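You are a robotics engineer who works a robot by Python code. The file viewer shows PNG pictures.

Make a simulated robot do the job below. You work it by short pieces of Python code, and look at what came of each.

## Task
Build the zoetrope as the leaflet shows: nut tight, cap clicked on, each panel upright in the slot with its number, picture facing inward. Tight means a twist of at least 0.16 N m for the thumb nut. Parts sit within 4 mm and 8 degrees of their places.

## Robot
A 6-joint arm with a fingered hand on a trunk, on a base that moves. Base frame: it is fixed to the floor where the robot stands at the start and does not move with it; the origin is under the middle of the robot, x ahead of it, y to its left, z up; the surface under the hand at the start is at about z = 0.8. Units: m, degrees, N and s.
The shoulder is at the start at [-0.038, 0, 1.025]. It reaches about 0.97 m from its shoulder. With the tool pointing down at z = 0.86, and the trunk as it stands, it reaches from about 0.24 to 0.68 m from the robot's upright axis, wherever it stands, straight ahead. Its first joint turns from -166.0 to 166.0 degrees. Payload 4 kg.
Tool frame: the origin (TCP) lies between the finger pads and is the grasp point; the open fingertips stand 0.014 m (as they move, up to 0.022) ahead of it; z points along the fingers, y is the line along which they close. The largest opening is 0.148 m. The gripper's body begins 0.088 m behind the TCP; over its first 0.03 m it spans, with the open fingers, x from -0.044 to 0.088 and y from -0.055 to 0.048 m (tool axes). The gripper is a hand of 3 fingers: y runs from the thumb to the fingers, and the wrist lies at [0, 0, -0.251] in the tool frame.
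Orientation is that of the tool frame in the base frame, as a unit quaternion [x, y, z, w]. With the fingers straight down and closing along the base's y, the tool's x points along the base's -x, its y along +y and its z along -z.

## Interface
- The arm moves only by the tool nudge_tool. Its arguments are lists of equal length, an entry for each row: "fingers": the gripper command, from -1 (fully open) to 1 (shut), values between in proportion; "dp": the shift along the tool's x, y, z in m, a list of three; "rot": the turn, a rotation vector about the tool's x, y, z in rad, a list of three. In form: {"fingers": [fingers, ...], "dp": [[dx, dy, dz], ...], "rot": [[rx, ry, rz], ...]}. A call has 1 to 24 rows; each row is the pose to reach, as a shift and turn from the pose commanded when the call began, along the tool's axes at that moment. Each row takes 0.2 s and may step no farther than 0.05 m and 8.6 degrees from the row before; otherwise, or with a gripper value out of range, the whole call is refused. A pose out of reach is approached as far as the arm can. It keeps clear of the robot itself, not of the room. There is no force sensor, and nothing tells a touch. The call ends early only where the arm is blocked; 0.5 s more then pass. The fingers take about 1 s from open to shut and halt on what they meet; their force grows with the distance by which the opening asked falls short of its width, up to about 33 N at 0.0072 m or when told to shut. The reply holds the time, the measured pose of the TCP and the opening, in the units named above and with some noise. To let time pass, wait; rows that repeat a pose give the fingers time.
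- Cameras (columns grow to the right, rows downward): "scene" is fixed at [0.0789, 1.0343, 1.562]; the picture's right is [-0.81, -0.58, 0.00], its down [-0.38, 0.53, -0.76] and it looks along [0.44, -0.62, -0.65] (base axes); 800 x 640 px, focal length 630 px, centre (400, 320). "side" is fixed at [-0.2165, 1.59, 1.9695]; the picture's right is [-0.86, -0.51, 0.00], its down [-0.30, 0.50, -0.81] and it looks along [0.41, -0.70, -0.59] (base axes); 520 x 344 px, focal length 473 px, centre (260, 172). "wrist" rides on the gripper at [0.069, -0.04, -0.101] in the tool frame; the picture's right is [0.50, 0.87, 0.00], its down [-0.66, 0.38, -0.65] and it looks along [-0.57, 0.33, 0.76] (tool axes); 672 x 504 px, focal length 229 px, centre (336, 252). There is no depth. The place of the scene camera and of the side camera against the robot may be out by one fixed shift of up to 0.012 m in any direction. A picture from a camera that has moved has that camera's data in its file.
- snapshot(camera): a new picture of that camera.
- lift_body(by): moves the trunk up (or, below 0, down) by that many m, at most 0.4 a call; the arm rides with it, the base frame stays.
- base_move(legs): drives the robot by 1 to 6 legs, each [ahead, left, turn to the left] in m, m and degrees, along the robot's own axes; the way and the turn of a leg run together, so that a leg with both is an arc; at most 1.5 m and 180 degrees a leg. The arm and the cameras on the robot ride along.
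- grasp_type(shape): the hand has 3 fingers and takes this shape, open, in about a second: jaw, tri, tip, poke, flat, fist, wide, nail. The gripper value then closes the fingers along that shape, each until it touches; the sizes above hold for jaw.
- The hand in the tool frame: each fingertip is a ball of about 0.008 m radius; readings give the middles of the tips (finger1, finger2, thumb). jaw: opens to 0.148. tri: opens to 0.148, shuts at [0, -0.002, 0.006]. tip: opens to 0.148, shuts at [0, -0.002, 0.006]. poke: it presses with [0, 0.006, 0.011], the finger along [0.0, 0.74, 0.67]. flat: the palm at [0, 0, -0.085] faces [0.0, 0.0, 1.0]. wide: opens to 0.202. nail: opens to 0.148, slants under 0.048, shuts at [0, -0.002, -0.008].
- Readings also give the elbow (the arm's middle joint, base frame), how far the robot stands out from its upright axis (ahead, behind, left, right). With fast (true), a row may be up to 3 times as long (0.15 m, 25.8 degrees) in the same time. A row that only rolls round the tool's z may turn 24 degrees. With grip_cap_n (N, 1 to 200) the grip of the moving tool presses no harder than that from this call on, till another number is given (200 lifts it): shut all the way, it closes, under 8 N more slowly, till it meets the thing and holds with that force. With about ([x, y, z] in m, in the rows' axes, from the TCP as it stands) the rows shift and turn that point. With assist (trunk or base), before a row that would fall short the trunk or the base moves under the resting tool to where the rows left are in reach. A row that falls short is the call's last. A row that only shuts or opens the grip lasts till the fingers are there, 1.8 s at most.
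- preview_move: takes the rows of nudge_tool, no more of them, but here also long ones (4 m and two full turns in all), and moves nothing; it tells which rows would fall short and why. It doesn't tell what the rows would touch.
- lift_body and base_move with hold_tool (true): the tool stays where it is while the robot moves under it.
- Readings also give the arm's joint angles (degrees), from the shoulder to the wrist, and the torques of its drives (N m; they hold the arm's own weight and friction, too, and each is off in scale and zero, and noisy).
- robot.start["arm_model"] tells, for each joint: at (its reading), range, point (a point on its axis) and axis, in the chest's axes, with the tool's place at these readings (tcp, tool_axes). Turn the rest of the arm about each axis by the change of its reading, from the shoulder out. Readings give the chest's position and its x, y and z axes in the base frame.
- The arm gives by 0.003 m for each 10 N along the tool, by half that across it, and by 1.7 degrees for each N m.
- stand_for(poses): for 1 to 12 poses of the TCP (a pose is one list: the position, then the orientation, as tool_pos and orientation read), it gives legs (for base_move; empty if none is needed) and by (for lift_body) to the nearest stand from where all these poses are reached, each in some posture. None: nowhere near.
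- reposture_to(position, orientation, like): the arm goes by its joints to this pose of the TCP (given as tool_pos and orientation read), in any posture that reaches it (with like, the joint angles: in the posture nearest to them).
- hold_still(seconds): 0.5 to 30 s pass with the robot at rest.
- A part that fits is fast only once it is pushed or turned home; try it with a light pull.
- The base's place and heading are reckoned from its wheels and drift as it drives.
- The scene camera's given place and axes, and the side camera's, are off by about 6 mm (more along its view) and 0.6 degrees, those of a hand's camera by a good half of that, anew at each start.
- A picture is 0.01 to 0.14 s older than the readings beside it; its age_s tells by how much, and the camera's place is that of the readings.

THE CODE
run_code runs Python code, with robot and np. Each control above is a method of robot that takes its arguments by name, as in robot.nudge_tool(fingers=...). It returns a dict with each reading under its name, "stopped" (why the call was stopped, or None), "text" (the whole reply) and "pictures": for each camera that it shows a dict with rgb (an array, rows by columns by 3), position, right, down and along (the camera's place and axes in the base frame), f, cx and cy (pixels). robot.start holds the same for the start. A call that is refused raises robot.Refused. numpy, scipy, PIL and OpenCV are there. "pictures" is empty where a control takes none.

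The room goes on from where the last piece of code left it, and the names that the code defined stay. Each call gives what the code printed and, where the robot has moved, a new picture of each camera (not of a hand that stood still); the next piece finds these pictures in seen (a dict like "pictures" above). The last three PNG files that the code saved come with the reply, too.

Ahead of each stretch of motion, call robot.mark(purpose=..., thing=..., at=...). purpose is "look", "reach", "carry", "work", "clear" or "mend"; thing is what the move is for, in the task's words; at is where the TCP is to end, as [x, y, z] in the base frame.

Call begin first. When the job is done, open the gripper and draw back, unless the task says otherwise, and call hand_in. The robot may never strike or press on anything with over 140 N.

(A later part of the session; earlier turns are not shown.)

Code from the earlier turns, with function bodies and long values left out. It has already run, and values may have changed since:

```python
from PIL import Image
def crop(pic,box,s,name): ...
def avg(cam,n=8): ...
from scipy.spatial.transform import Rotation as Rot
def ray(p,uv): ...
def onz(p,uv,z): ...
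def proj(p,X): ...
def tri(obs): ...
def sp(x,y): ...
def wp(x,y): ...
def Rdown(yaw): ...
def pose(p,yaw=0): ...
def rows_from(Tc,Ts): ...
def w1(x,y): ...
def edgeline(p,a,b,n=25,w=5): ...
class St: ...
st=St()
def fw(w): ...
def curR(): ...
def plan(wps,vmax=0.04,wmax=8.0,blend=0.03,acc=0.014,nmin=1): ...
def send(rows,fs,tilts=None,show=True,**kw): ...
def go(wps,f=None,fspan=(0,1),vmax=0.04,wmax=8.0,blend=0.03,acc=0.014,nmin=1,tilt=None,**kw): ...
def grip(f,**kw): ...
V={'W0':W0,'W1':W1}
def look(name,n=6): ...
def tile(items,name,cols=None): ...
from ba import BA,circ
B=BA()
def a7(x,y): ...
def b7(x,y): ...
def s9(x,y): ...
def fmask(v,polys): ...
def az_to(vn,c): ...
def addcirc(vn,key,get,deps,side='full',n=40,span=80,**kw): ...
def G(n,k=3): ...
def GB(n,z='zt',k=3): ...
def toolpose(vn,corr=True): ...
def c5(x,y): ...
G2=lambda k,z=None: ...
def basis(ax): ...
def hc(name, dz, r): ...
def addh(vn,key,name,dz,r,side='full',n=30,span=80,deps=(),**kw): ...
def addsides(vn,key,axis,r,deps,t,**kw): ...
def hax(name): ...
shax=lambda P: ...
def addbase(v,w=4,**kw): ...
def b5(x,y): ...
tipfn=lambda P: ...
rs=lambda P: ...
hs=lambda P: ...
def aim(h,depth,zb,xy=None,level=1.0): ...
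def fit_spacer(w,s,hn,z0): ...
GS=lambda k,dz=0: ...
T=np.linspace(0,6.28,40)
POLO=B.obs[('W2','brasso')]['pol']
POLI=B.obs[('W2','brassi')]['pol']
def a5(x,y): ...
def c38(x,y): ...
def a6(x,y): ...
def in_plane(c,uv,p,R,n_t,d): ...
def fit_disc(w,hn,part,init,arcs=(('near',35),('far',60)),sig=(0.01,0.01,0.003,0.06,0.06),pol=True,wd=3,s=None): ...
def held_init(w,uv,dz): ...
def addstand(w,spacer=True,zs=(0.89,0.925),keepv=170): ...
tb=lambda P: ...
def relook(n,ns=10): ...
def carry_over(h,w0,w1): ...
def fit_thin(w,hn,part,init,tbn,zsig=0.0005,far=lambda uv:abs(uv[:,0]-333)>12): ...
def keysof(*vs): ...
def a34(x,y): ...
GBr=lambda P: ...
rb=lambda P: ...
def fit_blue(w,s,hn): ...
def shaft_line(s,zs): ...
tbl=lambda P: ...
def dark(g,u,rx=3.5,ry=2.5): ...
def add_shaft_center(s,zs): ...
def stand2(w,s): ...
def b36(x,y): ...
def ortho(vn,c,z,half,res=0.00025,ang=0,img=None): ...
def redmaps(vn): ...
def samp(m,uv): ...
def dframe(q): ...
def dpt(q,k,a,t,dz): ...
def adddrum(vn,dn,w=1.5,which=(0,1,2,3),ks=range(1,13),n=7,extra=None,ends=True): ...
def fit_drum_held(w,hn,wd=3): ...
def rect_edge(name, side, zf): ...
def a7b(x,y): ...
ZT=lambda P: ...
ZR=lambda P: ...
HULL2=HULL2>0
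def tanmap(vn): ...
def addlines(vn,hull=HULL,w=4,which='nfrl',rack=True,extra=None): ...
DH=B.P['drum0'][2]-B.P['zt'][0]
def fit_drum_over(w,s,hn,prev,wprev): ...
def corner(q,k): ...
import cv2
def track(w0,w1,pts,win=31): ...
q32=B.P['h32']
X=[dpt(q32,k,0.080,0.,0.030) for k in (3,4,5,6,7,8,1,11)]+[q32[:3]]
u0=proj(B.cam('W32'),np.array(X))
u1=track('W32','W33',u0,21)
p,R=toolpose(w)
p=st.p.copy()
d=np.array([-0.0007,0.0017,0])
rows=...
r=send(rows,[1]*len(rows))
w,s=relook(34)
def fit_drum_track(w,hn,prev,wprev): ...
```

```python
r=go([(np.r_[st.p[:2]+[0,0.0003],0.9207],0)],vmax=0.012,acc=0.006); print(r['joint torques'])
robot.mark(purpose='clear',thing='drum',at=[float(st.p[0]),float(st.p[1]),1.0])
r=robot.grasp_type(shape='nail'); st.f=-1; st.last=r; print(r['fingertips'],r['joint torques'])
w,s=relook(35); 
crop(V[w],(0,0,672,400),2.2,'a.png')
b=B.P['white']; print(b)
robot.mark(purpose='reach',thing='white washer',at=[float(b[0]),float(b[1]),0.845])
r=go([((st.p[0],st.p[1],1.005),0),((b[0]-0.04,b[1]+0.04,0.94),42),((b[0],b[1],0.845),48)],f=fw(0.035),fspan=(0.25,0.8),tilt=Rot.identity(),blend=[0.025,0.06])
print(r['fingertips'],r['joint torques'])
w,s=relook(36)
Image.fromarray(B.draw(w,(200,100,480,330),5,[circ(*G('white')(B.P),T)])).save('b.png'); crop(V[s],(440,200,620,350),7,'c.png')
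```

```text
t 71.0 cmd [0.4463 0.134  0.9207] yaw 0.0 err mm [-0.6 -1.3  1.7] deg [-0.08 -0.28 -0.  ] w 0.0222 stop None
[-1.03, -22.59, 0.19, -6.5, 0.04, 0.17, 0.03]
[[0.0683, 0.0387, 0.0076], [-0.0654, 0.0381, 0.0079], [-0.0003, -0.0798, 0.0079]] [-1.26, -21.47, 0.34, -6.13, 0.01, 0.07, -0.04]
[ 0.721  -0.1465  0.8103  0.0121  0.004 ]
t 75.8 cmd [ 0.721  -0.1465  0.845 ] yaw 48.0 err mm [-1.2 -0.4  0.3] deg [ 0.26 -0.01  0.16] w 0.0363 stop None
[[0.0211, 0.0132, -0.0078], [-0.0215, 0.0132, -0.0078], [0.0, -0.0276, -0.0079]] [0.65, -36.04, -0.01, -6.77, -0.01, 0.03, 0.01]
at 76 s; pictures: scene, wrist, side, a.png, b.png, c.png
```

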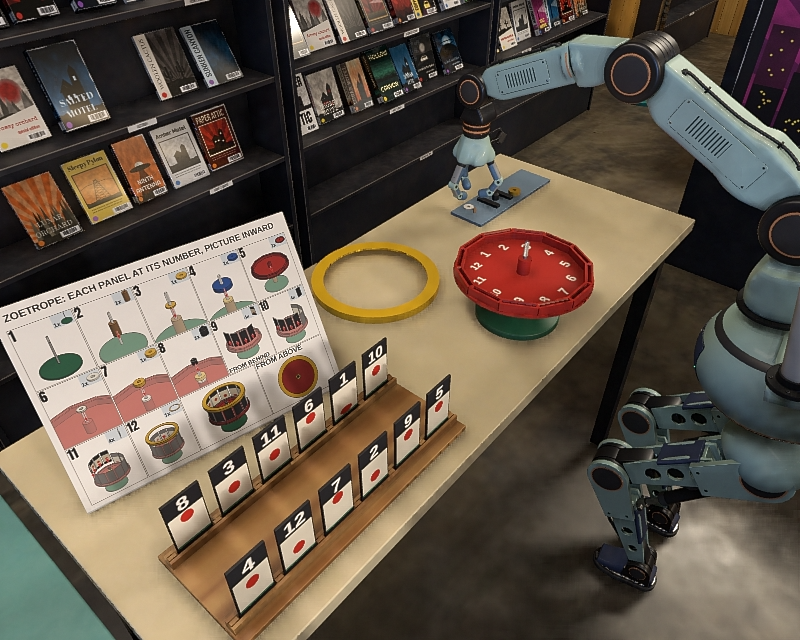

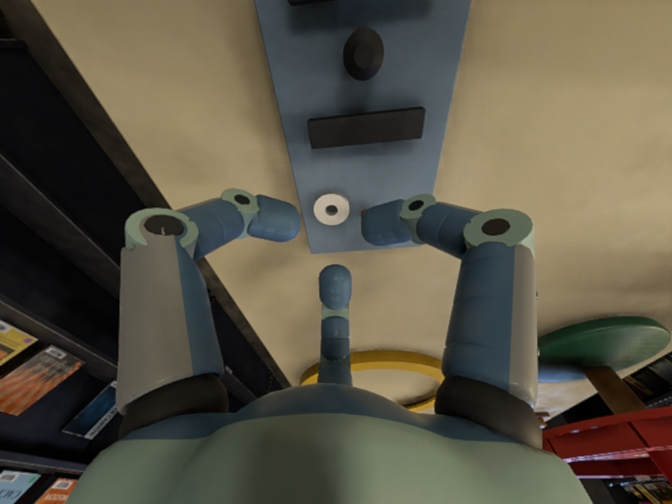

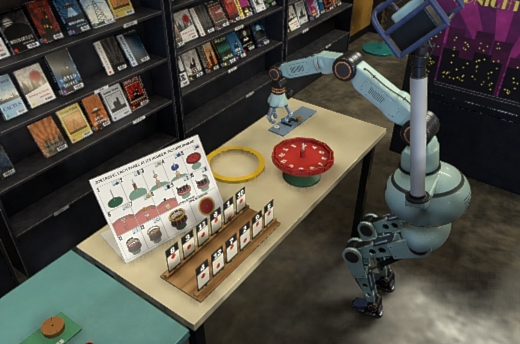

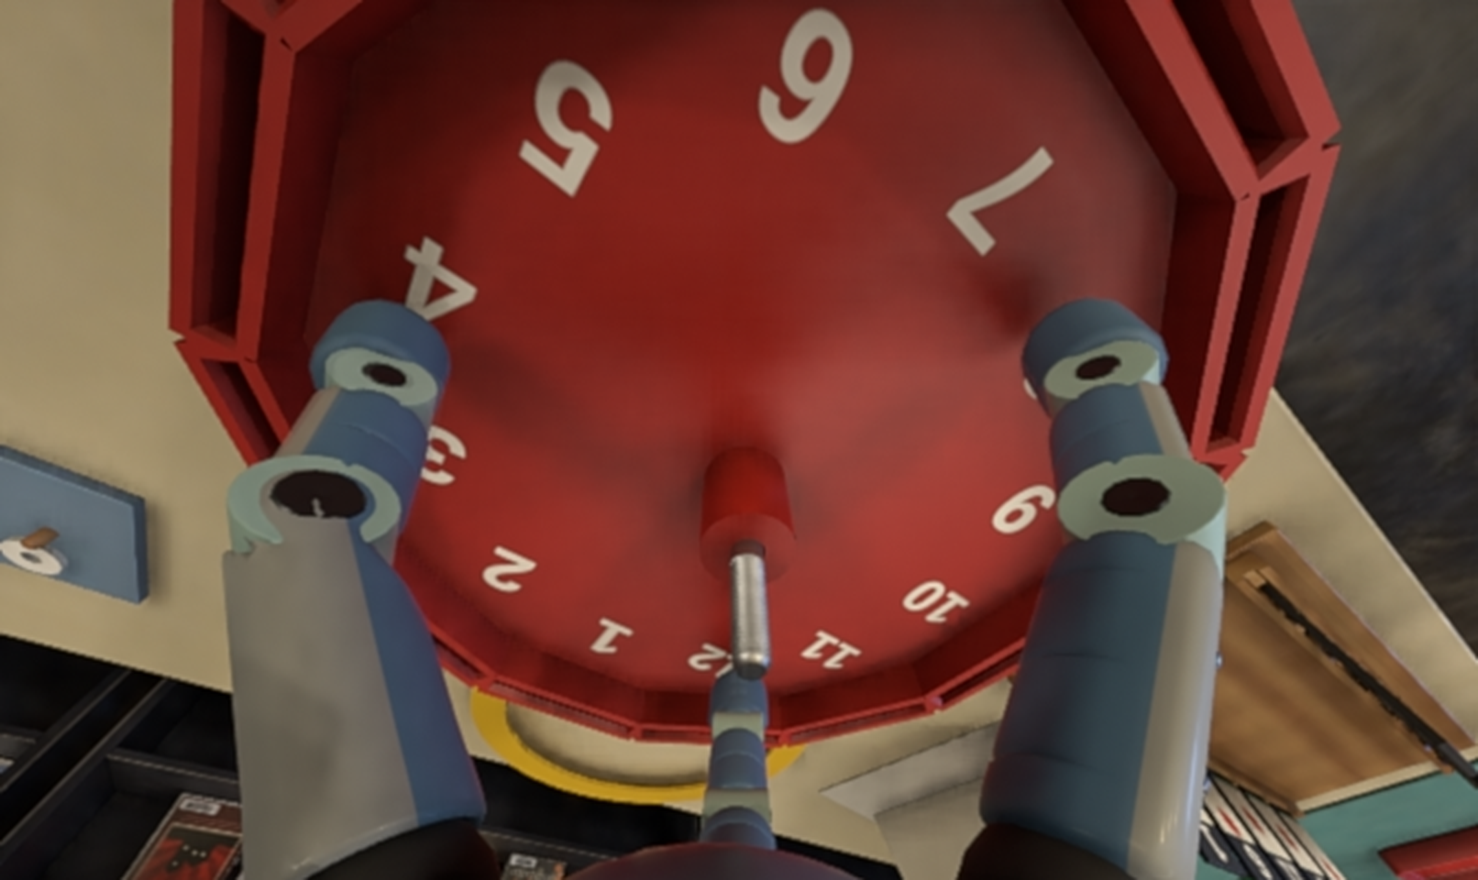

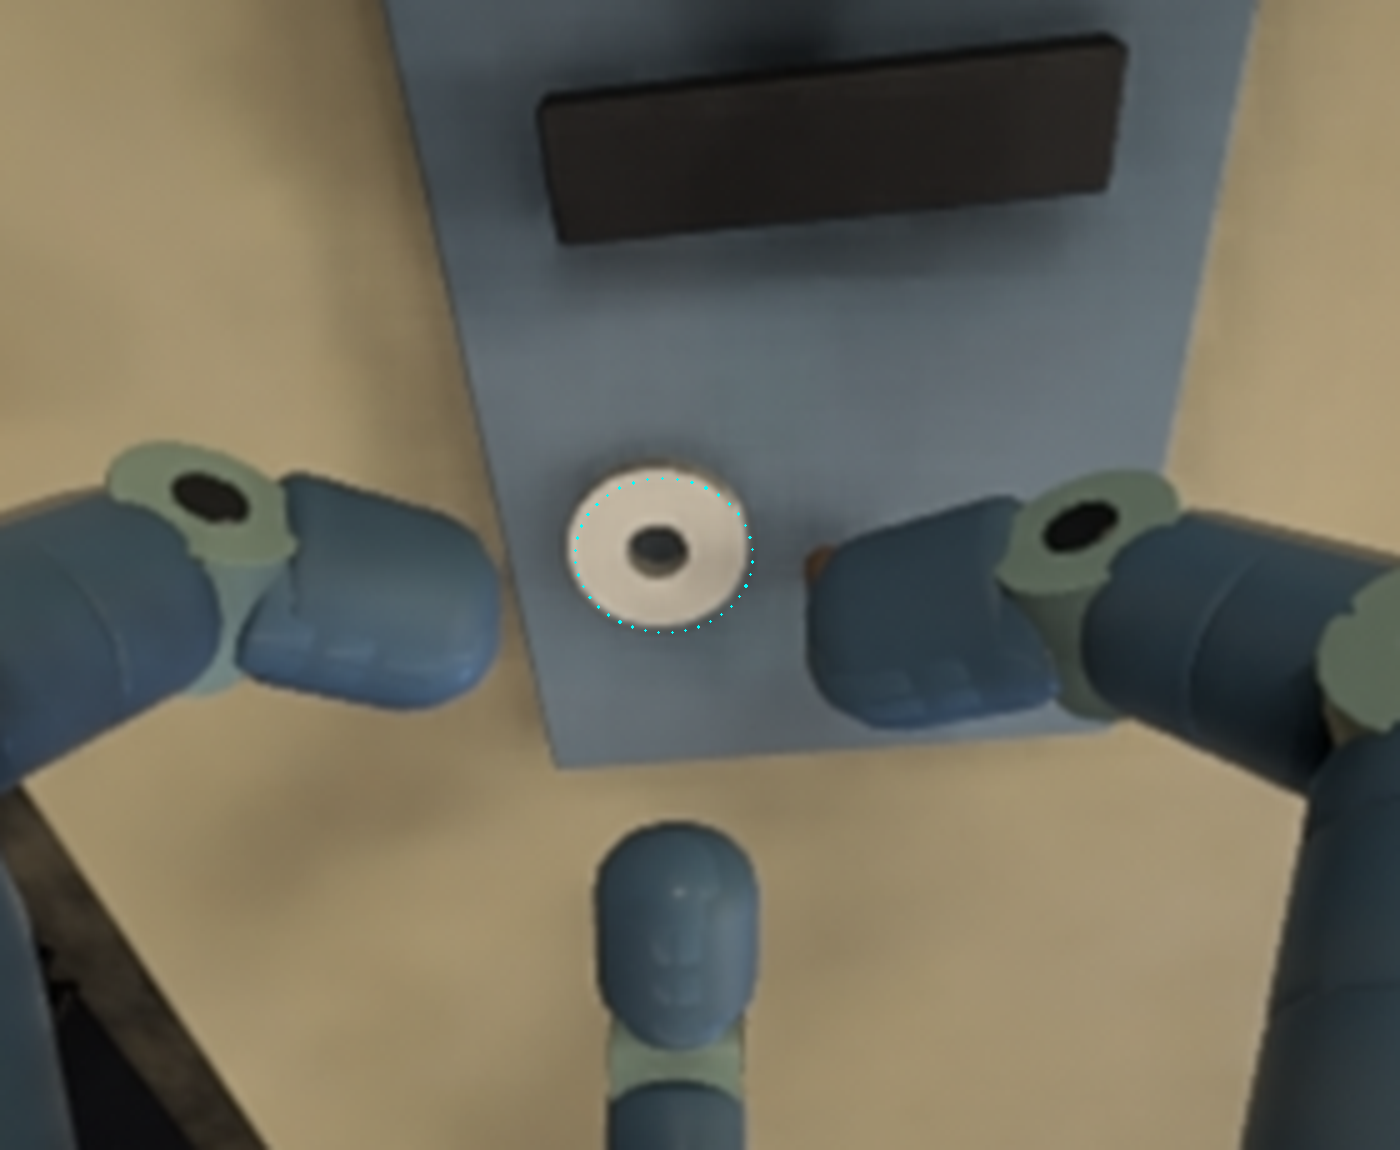

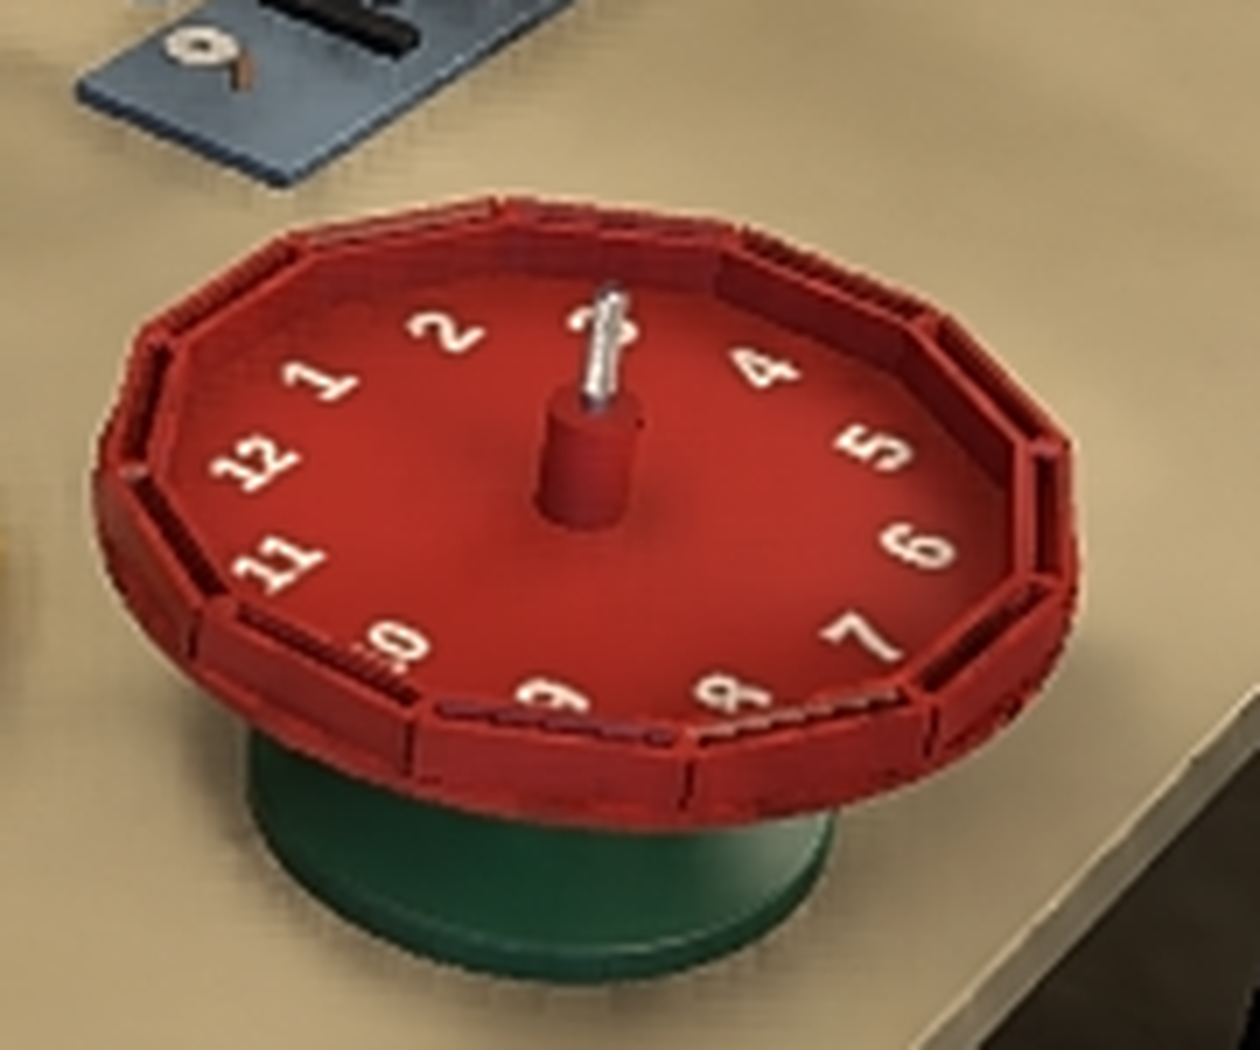

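```python
fit_drum_track('W35','drum','h34','W34')
B.add('wh2',B.P['white'][:2],0.0004)
B.add('n_'+w,np.zeros(6),np.r_[[0.0008]*3,[0.0015]*3])
addcirc(w,'whiteo',G('white'),['white'],'full',w=3,pol=POLO); addcirc(w,'whitei',G('white',4),['white'],'full',n=16,w=3,pol=POLI)
B.point(w,'tc1',c5(557,768),0.7,fn=lambda P:np.array([[P['tc1'][0],P['tc1'][1],P['ztray'][0]]]),deps=['tc1','ztray'])
addlines(w,which='f',rack=False)
addcirc(w,'base_n',GB('base'),['base','zt'],'near',w=3,span=60,keep=lambda uv:uv[:,0]>545)
B.run(['n_'+w,'white'],keysof(w)+[k for k in B.obs if 'white' in B.obs[k]['deps']]); B.report(['n_'+w,'white'],keysof(w))
e=toolpose(w)[0]-st.p; print(e)
tgt=np.r_[B.P['white'][:2],0.8048]-Rdown(48).apply([0,-0.001,0])
robot.mark(purpose='reach',thing='white washer',at=list(map(float,tgt)))
c=tgt-e*[0.8,0.8,0]
r=go([(c+[0,0,0.018],48),(c,48)],acc=0.008,blend=0.01); print(r['fingertips'],r['joint torques'])
w,s=relook(37,6); print(toolpose(w,False)[0]-st.p)
Image.fromarray(B.draw(w,(200,140,480,330),5,[circ(*G('white')(B.P),T)])).save('a.png'); crop(V[s],(430,160,520,235),10,'b.png')
```

```text
drum [444.69 136.12 928.55   2.12  -0.3  400.26] +- [0.3  0.4  0.26 1.32 1.   0.8 ]
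W35/Tn:13|0.11  W35/Tf:3|0.40  W35/Tl:8|0.04  W35/Rn:24|0.09  W35/Rr:2|0.10  W35/whiteo:13|0.07  W35/d0:48|0.07  W35/d1:45|0.17  W35/d2:22|0.07  W35/d3:33|0.07  W35/de1:13|0.10  W35/de-1:13|0.09
mouth off mm [  0.4    0.36 -67.94] lean deg [ 0.12 -0.02]
[-0.2754  0.2798  0.0756] in tool [ 0.001   0.003  -0.0078]
n_W36 [-0.56  1.57 -0.47 -0.11 -0.52  1.  ] +- [0.11 0.14 0.23 1.19 1.09 1.03]
white [ 720.94 -146.56  810.39   12.13    4.06] +- [0.07 0.05 0.06 0.03 0.06]
W36/whiteo:40|0.06  W36/whitei:16|0.06  W36/tc1:2|0.28  W36/Tf:3|0.34  W36/base_n:25|0.07
[-0.0024 -0.0002 -0.0003]
t 77.1 cmd [ 0.7221 -0.1457  0.8048] yaw 48.0 err mm [-0.6  0.5  2.7] deg [ 0.24 -0.27  0.05] w 0.0353 stop None
[[0.0216, 0.0134, -0.0089], [-0.0215, 0.0132, -0.0078], [0.0003, -0.0246, -0.008]] [0.36, -33.01, 0.25, -5.15, -0.08, -0.08, -0.07]
[-0.0011  0.0016  0.0026]
at 77 s; pictures: scene, wrist, side, a.png, b.png
```

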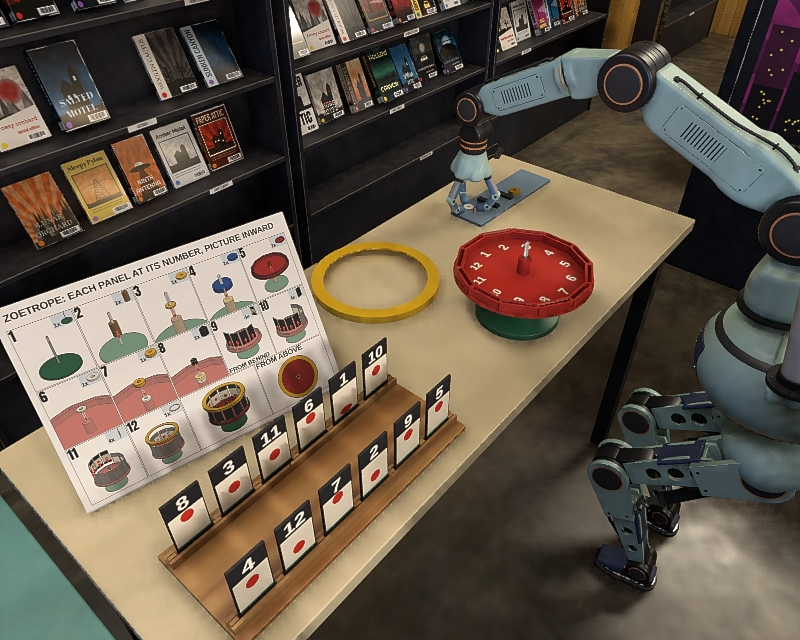

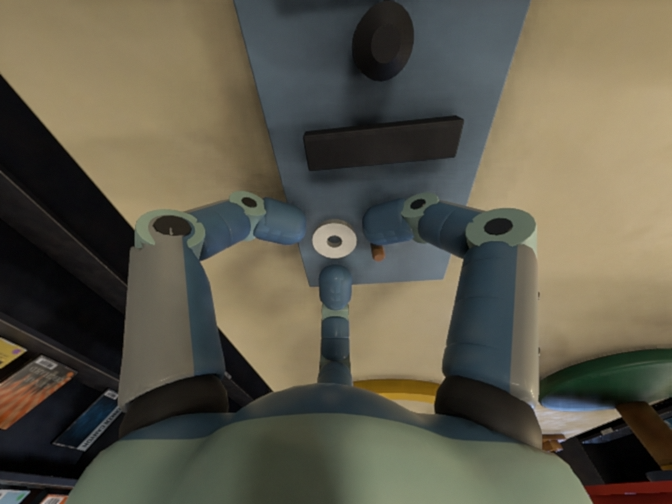

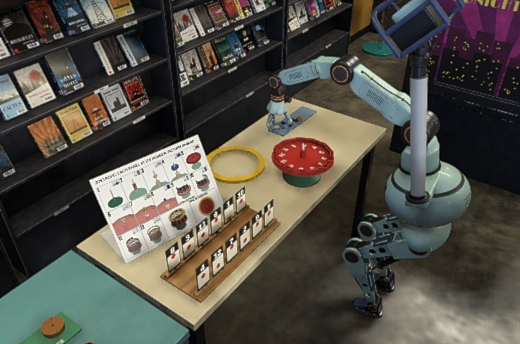

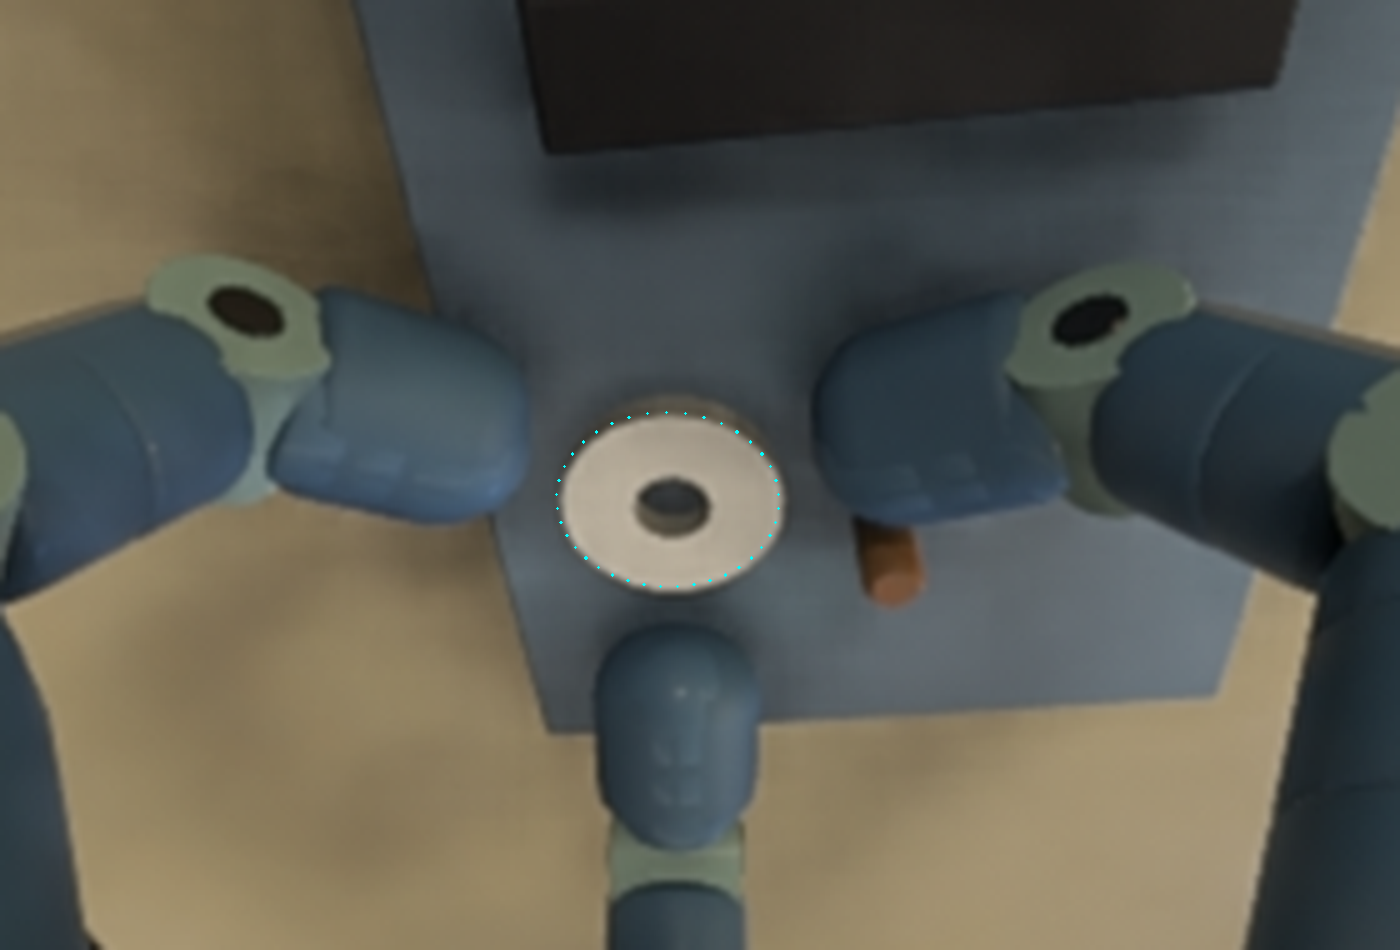

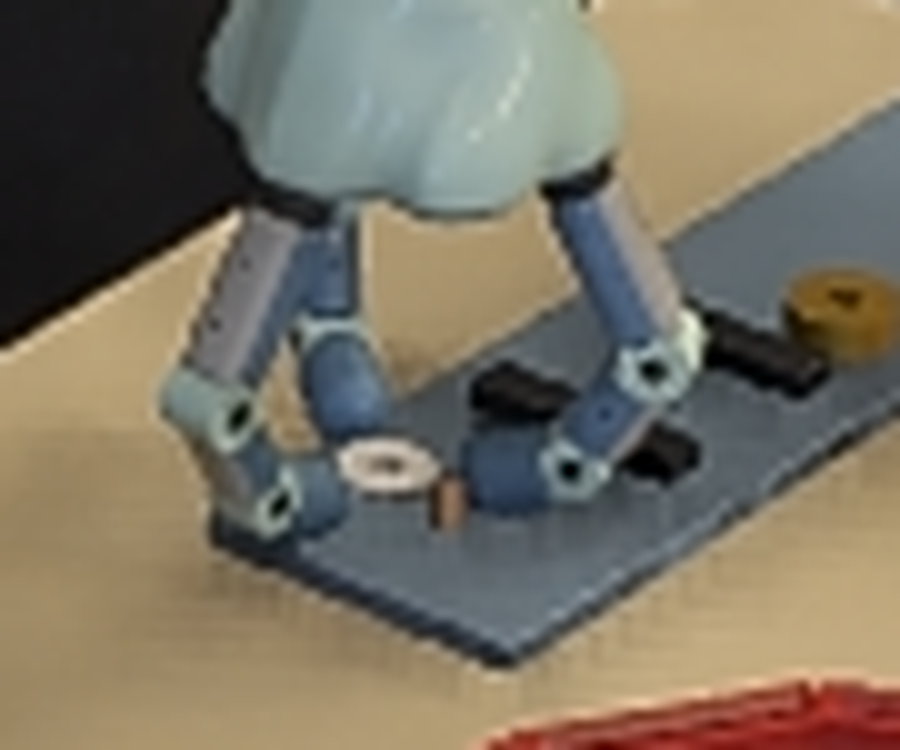

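```python
r=grip(1.0,grip_cap_n=5); print(r['fingertips'],r['joint torques'])
q=np.r_[st.p,st.yaw]
robot.mark(purpose='carry',thing='white washer',at=[float(B.P['base'][0]),float(B.P['base'][1]),0.935])
r=send(np.array([q+[0,0,d,0] for d in (0.002,0.006,0.014,0.022)]),[1.0]*4); print(r['fingertips'],r['joint torques'])
w,s=relook(38,6)
tile([(V['W37'],(260,180,420,320),5),(V[w],(260,180,420,320),5)],'a.png'); crop(V[s],(430,160,520,235),10,'b.png')
```

```text
t 77.8 cmd [ 0.7221 -0.1457  0.8048] yaw 48.0 err mm [-0.4  0.4  2.9] deg [ 0.24 -0.27  0.05] w 0.0243 stop None
[[0.0166, 0.0096, -0.0088], [-0.0156, 0.0096, -0.0076], [0.0004, -0.0191, -0.0079]] [0.02, -32.52, -0.03, -5.3, -0.03, 0.11, -0.06]
t 79.1 cmd [ 0.7221 -0.1457  0.8268] yaw 48.0 err mm [-0.5  0.5  0.3] deg [ 0.24 -0.27  0.05] w 0.0181 stop None
[[0.0147, 0.0077, -0.009], [-0.013, 0.0085, -0.0083], [-0.0001, -0.0183, -0.0079]] [0.16, -35.45, 0.52, -7.19, -0.02, 0.09, -0.07]
at 79 s; pictures: scene, wrist, side, a.png, b.png
```

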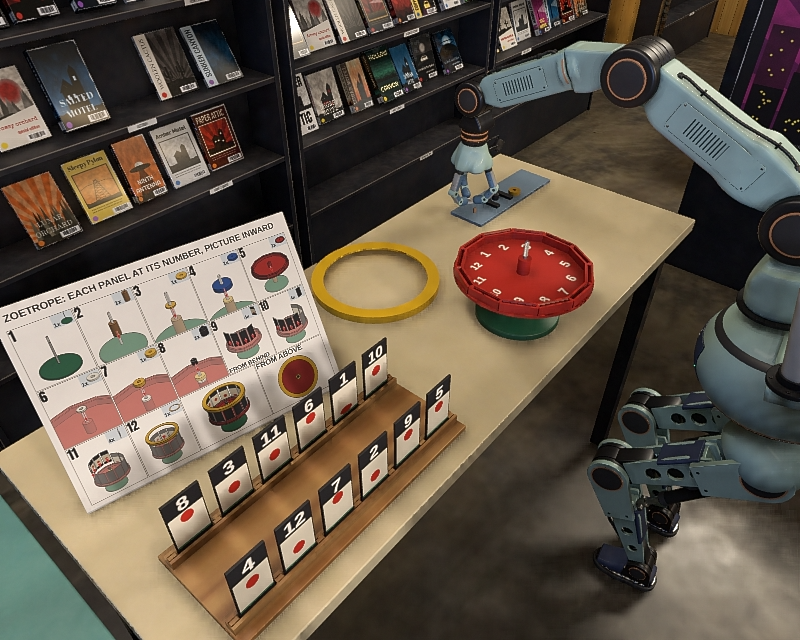

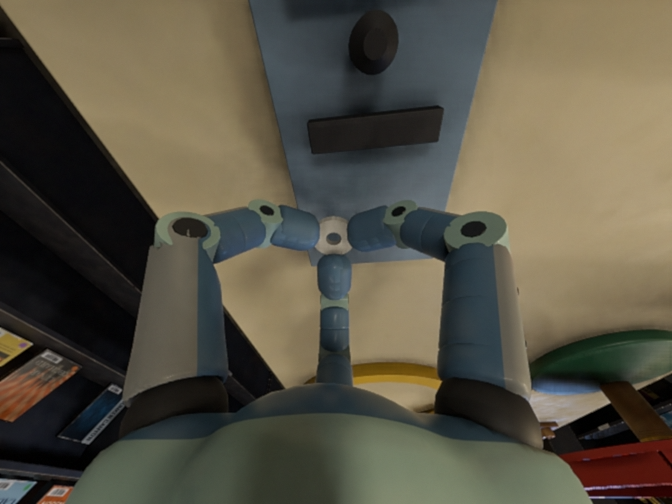

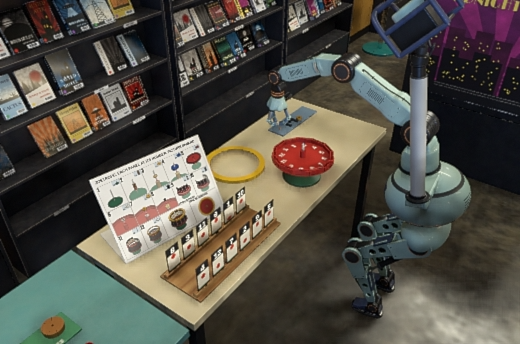

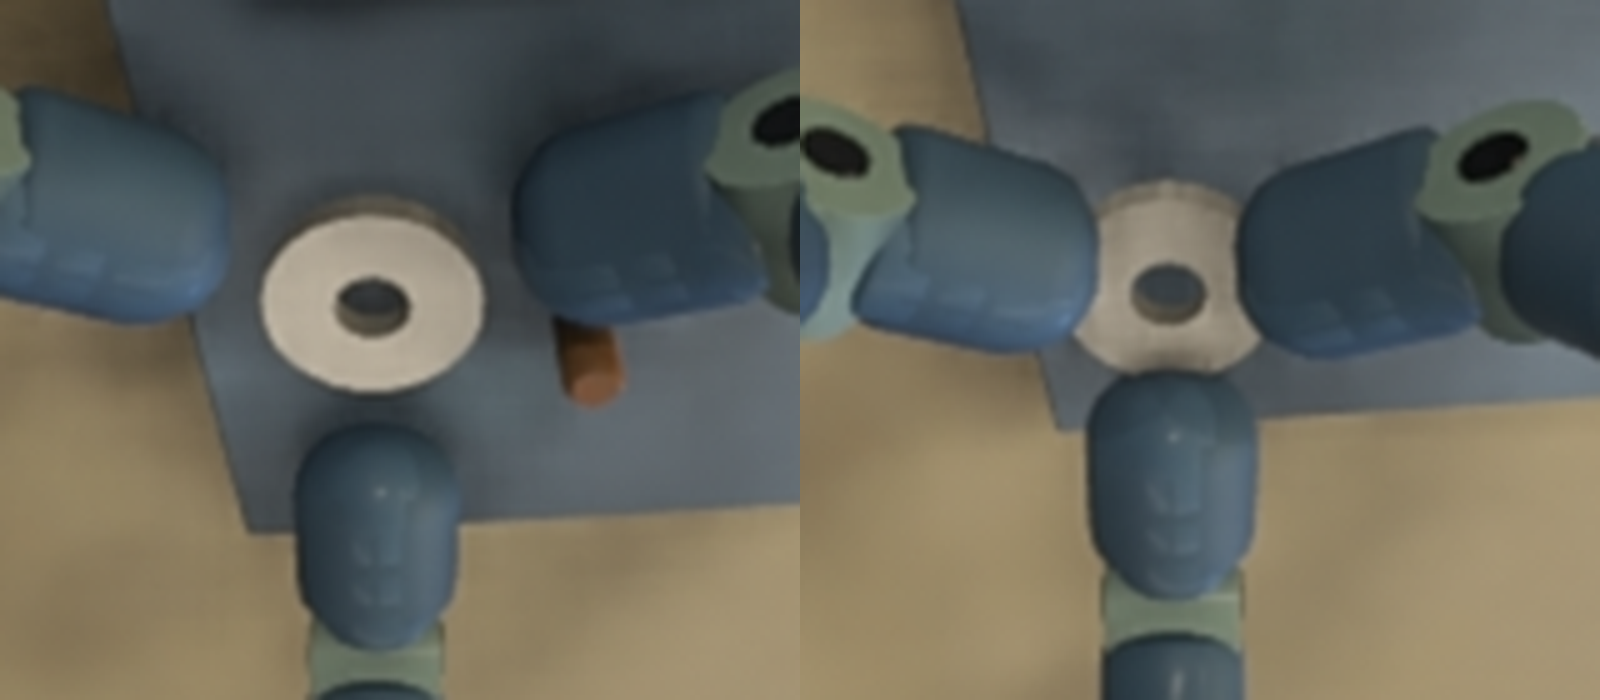

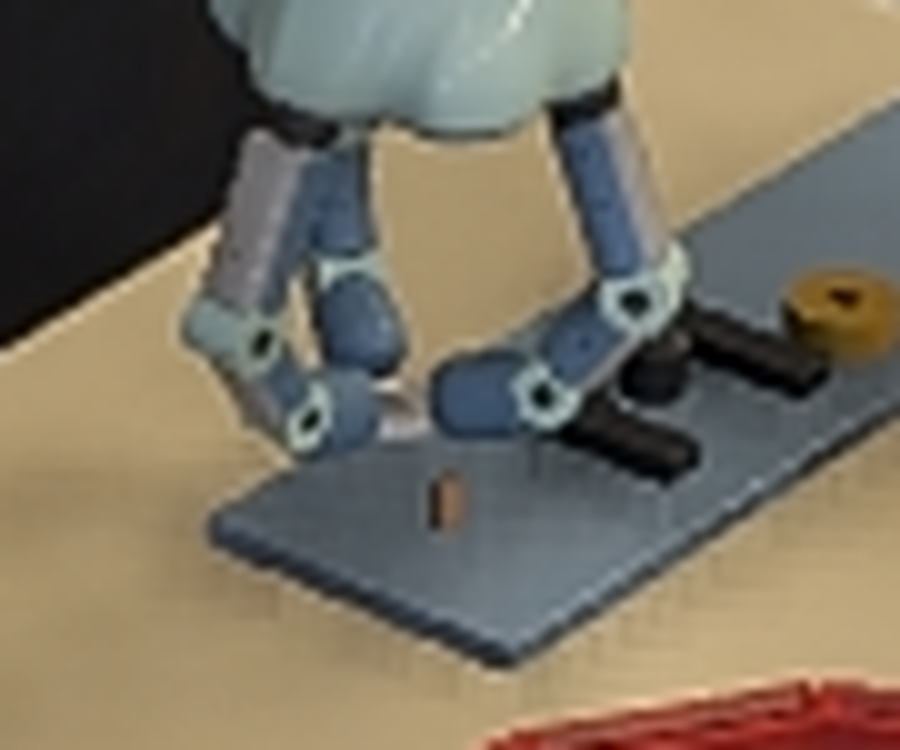

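```python
bx,by=B.P['base'][:2]; zh=B.P['ztip'][0]+0.009
r=go([(st.p+[-0.01,0.01,0.11],44),((bx+0.05,by-0.05,zh+0.025),12),((bx+0.0015,by+0.0005,zh+0.012),8),((bx+0.0015,by+0.0005,zh),8)],blend=[0.06,0.04,0.01],vmax=0.035,acc=0.01); print(r['fingertips'])
w,s=relook(39)
def fix_by_drum(w,dn='drum',wd=2.5,hub=True):
    B.add('n_'+w,np.zeros(6),np.r_[[0.001]*3,[0.002]*3])
    adddrum(w,dn,w=wd); addlines(w,which='nl',w=3)
    if hub: addh(w,'hubo',dn,0,lambda P:P['hub'][0],'near',n=20,span=70,deps=['hub'],w=2,ming=1.5)
    B.run(['n_'+w],keysof(w),ws=(None,2,1.5)); B.report(['n_'+w],keysof(w))
fix_by_drum(w)
Image.fromarray(B.draw(w,(290,170,380,280),10)).save('a.png'); Image.fromarray(B.draw(s,(505,220,550,280),16,[np.r_[B.P['base'][:2],z] for z in np.arange(0.93,0.98,0.005)])).save('b.png')
```

```text
t 83.2 cmd [0.4457 0.1363 0.9714] yaw 8.0 err mm [-1.2  0.2  0.5] deg [ 0.   -0.    0.38] w 0.0 stop None
[[0.0069, 0.0043, -0.007], [-0.0056, 0.0026, -0.0064], [-0.0001, -0.0072, -0.0072]]
n_W39 [ 0.24  0.42  0.61  0.03  1.26 -0.68] +- [0.09 0.07 0.05 0.61 0.87 0.34]
W39/d0:50|0.07  W39/d1:50|0.21  W39/d2:29|0.07  W39/d3:38|0.12  W39/de1:11|0.13  W39/de-1:10|0.16  W39/Tn:15|0.05  W39/Tl:5|0.03  W39/Rn:15|0.07  W39/Rr:0|0.00  W39/hubo:19|0.13
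at 83 s; pictures: scene, wrist, side, a.png, b.png
```

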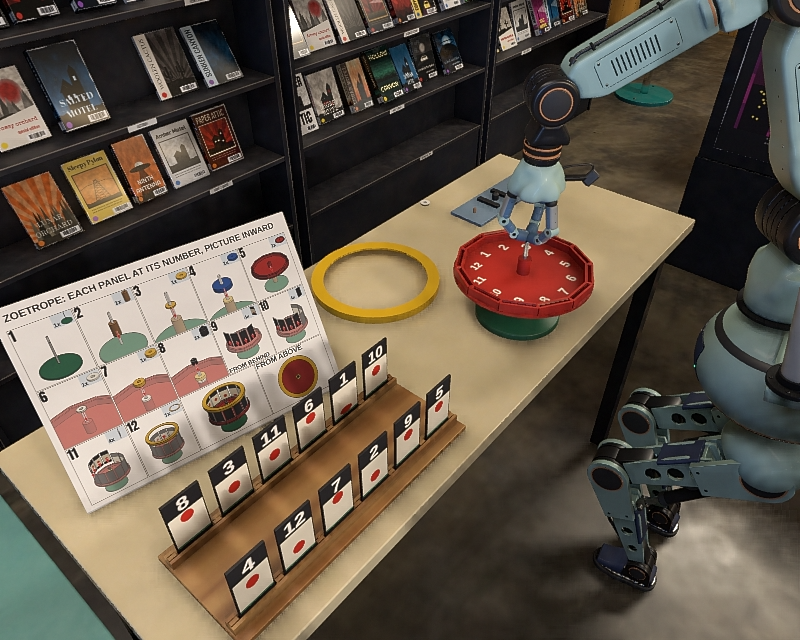

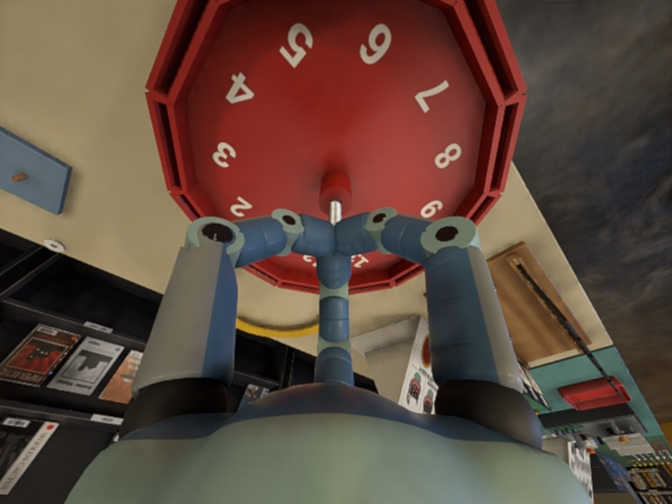

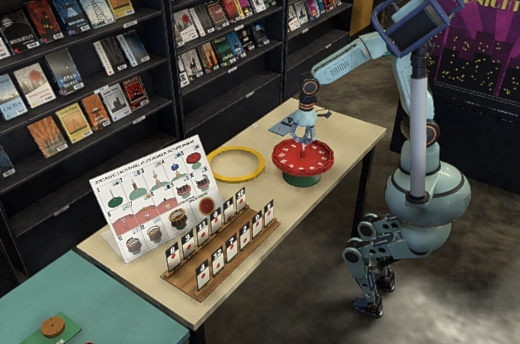

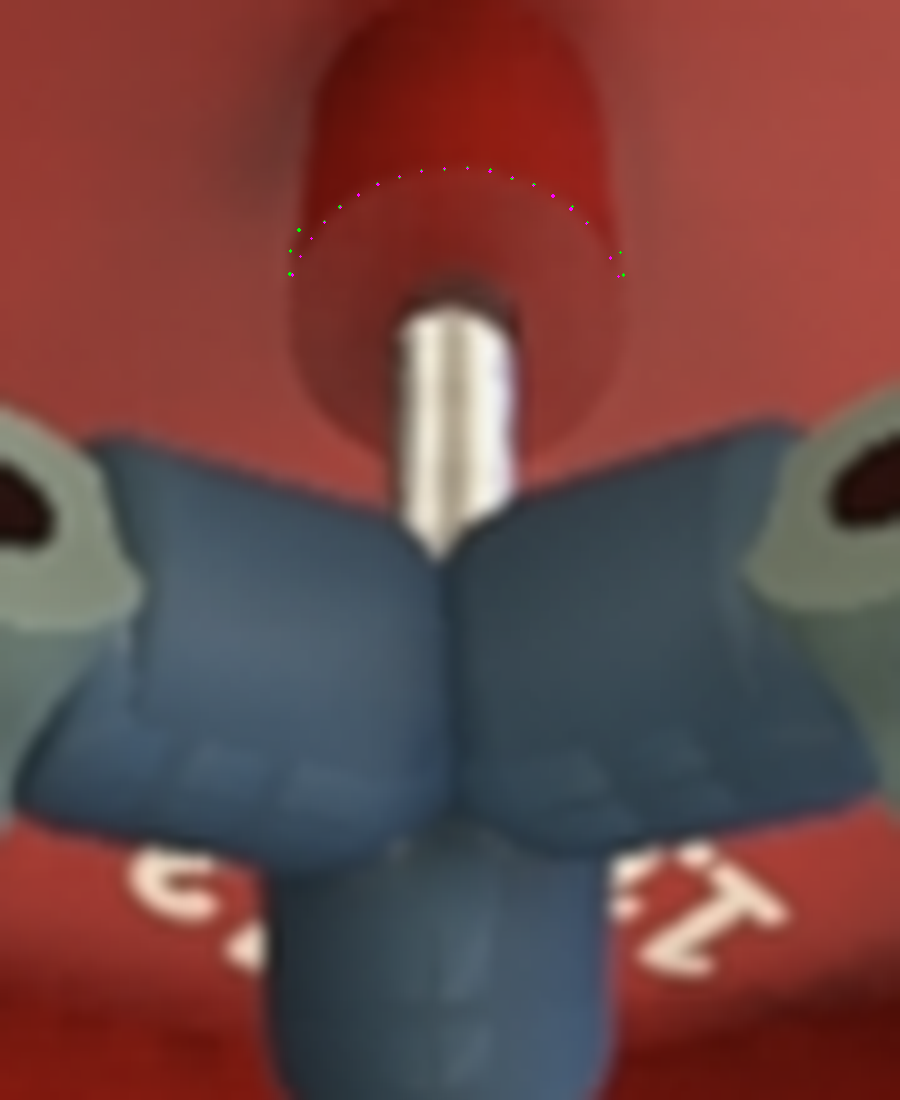

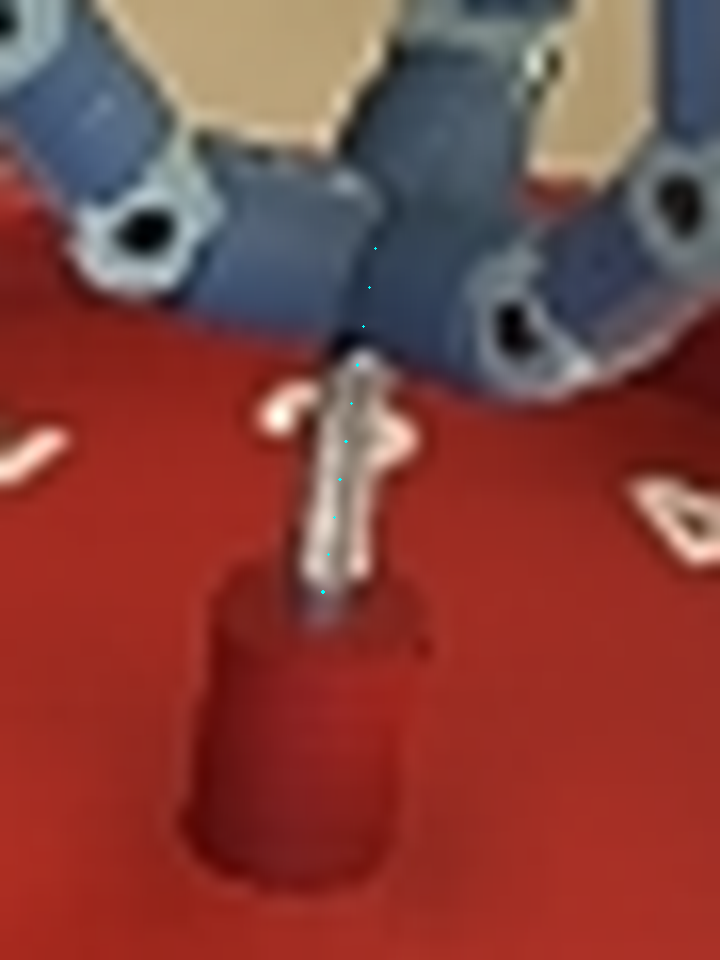

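```python
for k in [k for k in B.obs if k[0]==w and k[1]=='whiteo']: del B.obs[k]
X,res=tri([(B.cam(s),(425.3,203)),(B.cam(w),(54,246))]); print(X,res)
B.add('wh3',[X[0],X[1],0.804],[1,1,0.002])
G3=lambda k:(lambda P:(P['wh3'][0],P['wh3'][1],P['wh3'][2],P['white'][k]))
addcirc(w,'w3o',G3(3),['wh3'],'full',n=20,w=2,pol=POLO); addcirc(s,'w3o',G3(3),['wh3'],'full',n=20,w=1.5,pol=[0,POLO[0]*0.5,POLO[0]])
B.run(['wh3'],[(w,'w3o'),(s,'w3o')]); B.report(['wh3'],[(w,'w3o'),(s,'w3o')])
tb_=B.P['table']; exn=np.array([np.cos(tb_[2]),np.sin(tb_[2])]); print('inside edge by',tb_[3]-(B.P['wh3'][:2]-tb_[:2])@exn)
edge=rect_edge('table','f',ZT)(B.P,np.linspace(0.25,0.5,40))
tile([(B.draw(s,(405,188,445,218),18,[edge]),(0,0,720,540),1),(B.draw(w,(30,228,78,264),15,[edge]),(0,0,720,540),1)],'a.png')
tg=np.r_[B.P['wh3'][:2],0.812]
for yw in (85,-35):
    dp,rot=rows_from((st.p,curR()),[(tg+[0,0,0.1],Rdown(yw)),(tg,Rdown(yw))]); print(robot.preview_move(fingers=[0,0],dp=dp,rot=rot)['text'])
print(robot.stand_for(poses=[pose(tg,-35),pose(tg+[0,0,0.1],-35),pose([0.444,0.136,0.97],0)])['text'])
```

```text
[ 0.823  -0.114   0.8029] [array([-0. , -0.4]), array([ 0.7, -0.3])]
wh3 [ 824.08 -114.23  803.68] +- [0.98 0.65 0.67]
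W39/w3o:19|0.28  S39/w3o:18|0.15
inside edge by 0.016355116628143818
would fall short: row 1, 2 (row 1: the arm is stretched; short by 0.066 m and 11.0 degrees; no clear posture reaches the last pose from here; it does with the base 0.141 m ahead and 0.141 to the left; it does with the tool turned by [-3.0, -30.0, 0.0] degrees about the base axes; with assist the robot looks for a place from which the rows are in reach)
fingertips at the last pose, as now bent (base frame): [[0.819, -0.121, 0.819], [0.821, -0.108, 0.819], [0.83, -0.115, 0.82]]
would fall short: row 1, 2 (row 1: the arm is stretched; short by 0.066 m and 6.0 degrees; no clear posture reaches the last pose from here; it does with the base 0.1 m ahead and 0.0 to the left; it does with the tool turned by [5.0, -30.0, 0.0] degrees about the base axes; with assist the robot looks for a place from which the rows are in reach)
fingertips at the last pose, as now bent (base frame): [[0.82, -0.107, 0.819], [0.83, -0.115, 0.819], [0.819, -0.12, 0.82]]
legs: [[0.225, 0.075, 0.0]]
by: -0.1
at 83 s; pictures: scene, wrist, side, a.png
```

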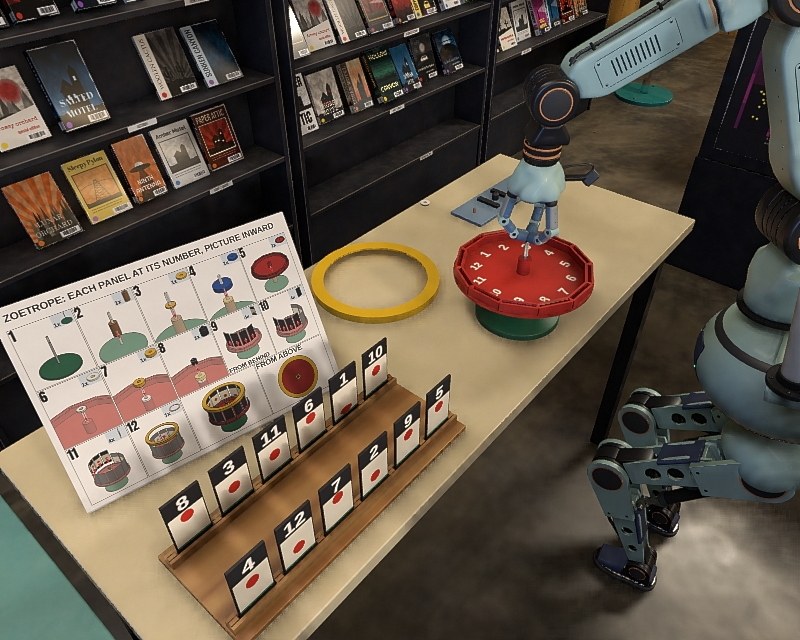

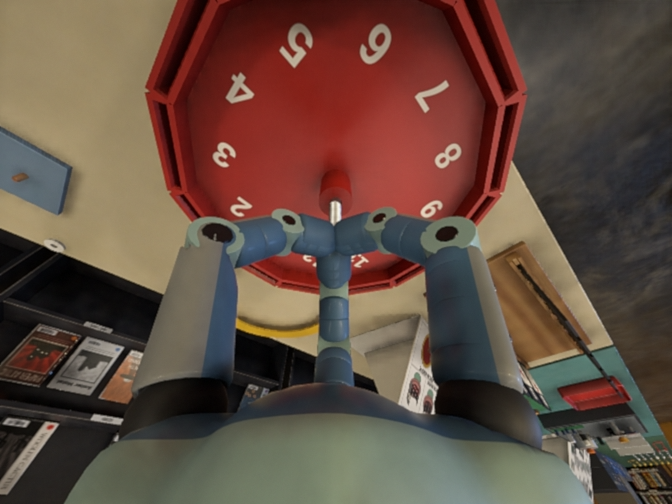

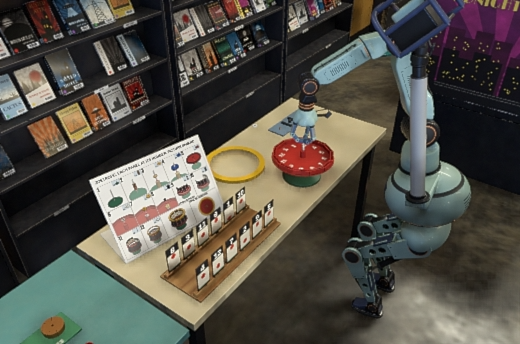

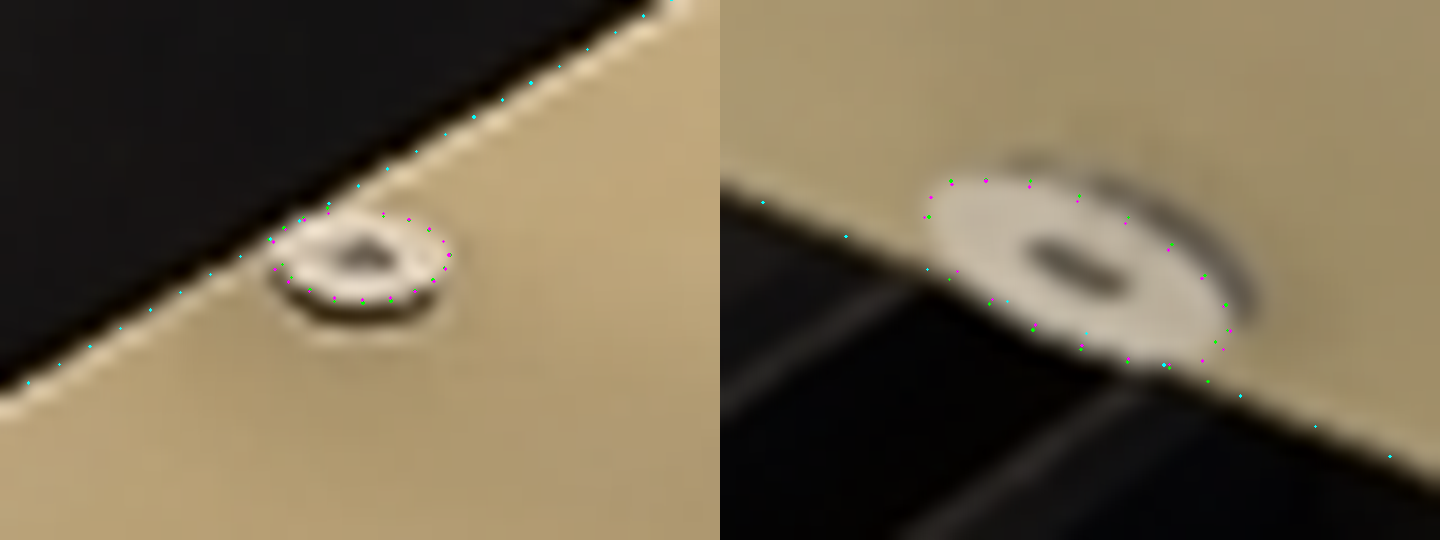

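```python
for dx in (0.05,0.06,0.07,0.08,0.09):
    out=[]
    for z in (0.81,0.85,0.88):
        dp,rot=rows_from((st.p,curR()),[(np.r_[B.P['wh3'][:2]+[0.003-dx,0],z],Rdown(-35))]); out.append(robot.preview_move(fingers=[0],dp=dp,rot=rot)['text'][:75].split('\n')[0])
    print(dx,out)
D39=avg('side',8)
B.add('md',np.zeros(6),np.r_[[0.012]*3,[0.011]*3]); B.view('D',D39,'md',noise=None); V['D']=D39
addlines('D',which='frl',w=4,rack=False); addcirc('D','ring_in',G('ring',4),['ring'],'near',w=4); addcirc('D','base_n',GB('base'),['base','zt'],'near',w=4,span=50)
B.run(['md'],keysof('D'),ws=(None,None,2,1.5)); B.report(['md'],keysof('D'))
def ell(c,rx,rz):
    a,b=np.meshgrid(np.linspace(0,6.28,30),np.radians([-30,0,30,50])); return np.stack([c[0]+rx*np.cos(b)*np.cos(a),c[1]+rx*np.cos(b)*np.sin(a),c[2]+rz*np.sin(b)],-1).reshape(-1,3)
E=ell([-0.025,-0.10,0.735],0.2,0.15)
Image.fromarray(B.draw('D',(330,80,520,344),4,[E])).save('a.png'); Image.fromarray(B.draw(s,(600,200,800,520),3.5,[E])).save('b.png')
```

```text
0.05 ['every row is in reach', 'every row is in reach', 'every row is in reach']
0.06 ['every row is in reach', 'every row is in reach', 'every row is in reach']
0.07 ['every row is in reach', 'every row is in reach', 'every row is in reach']
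0.08 ['every row is in reach', 'every row is in reach', 'every row is in reach']
0.09 ['every row is in reach', 'every row is in reach', 'every row is in reach']
md [-2.32 -2.17  6.33 -2.53 -0.35 -1.58] +- [4.85 3.77 2.96 1.87 2.35 1.66]
D/Tf:25|0.06  D/Tr:23|0.19  D/Tl:25|0.20  D/ring_in:39|0.23  D/base_n:40|0.11
at 83 s; pictures: scene, wrist, side, a.png, b.png
```

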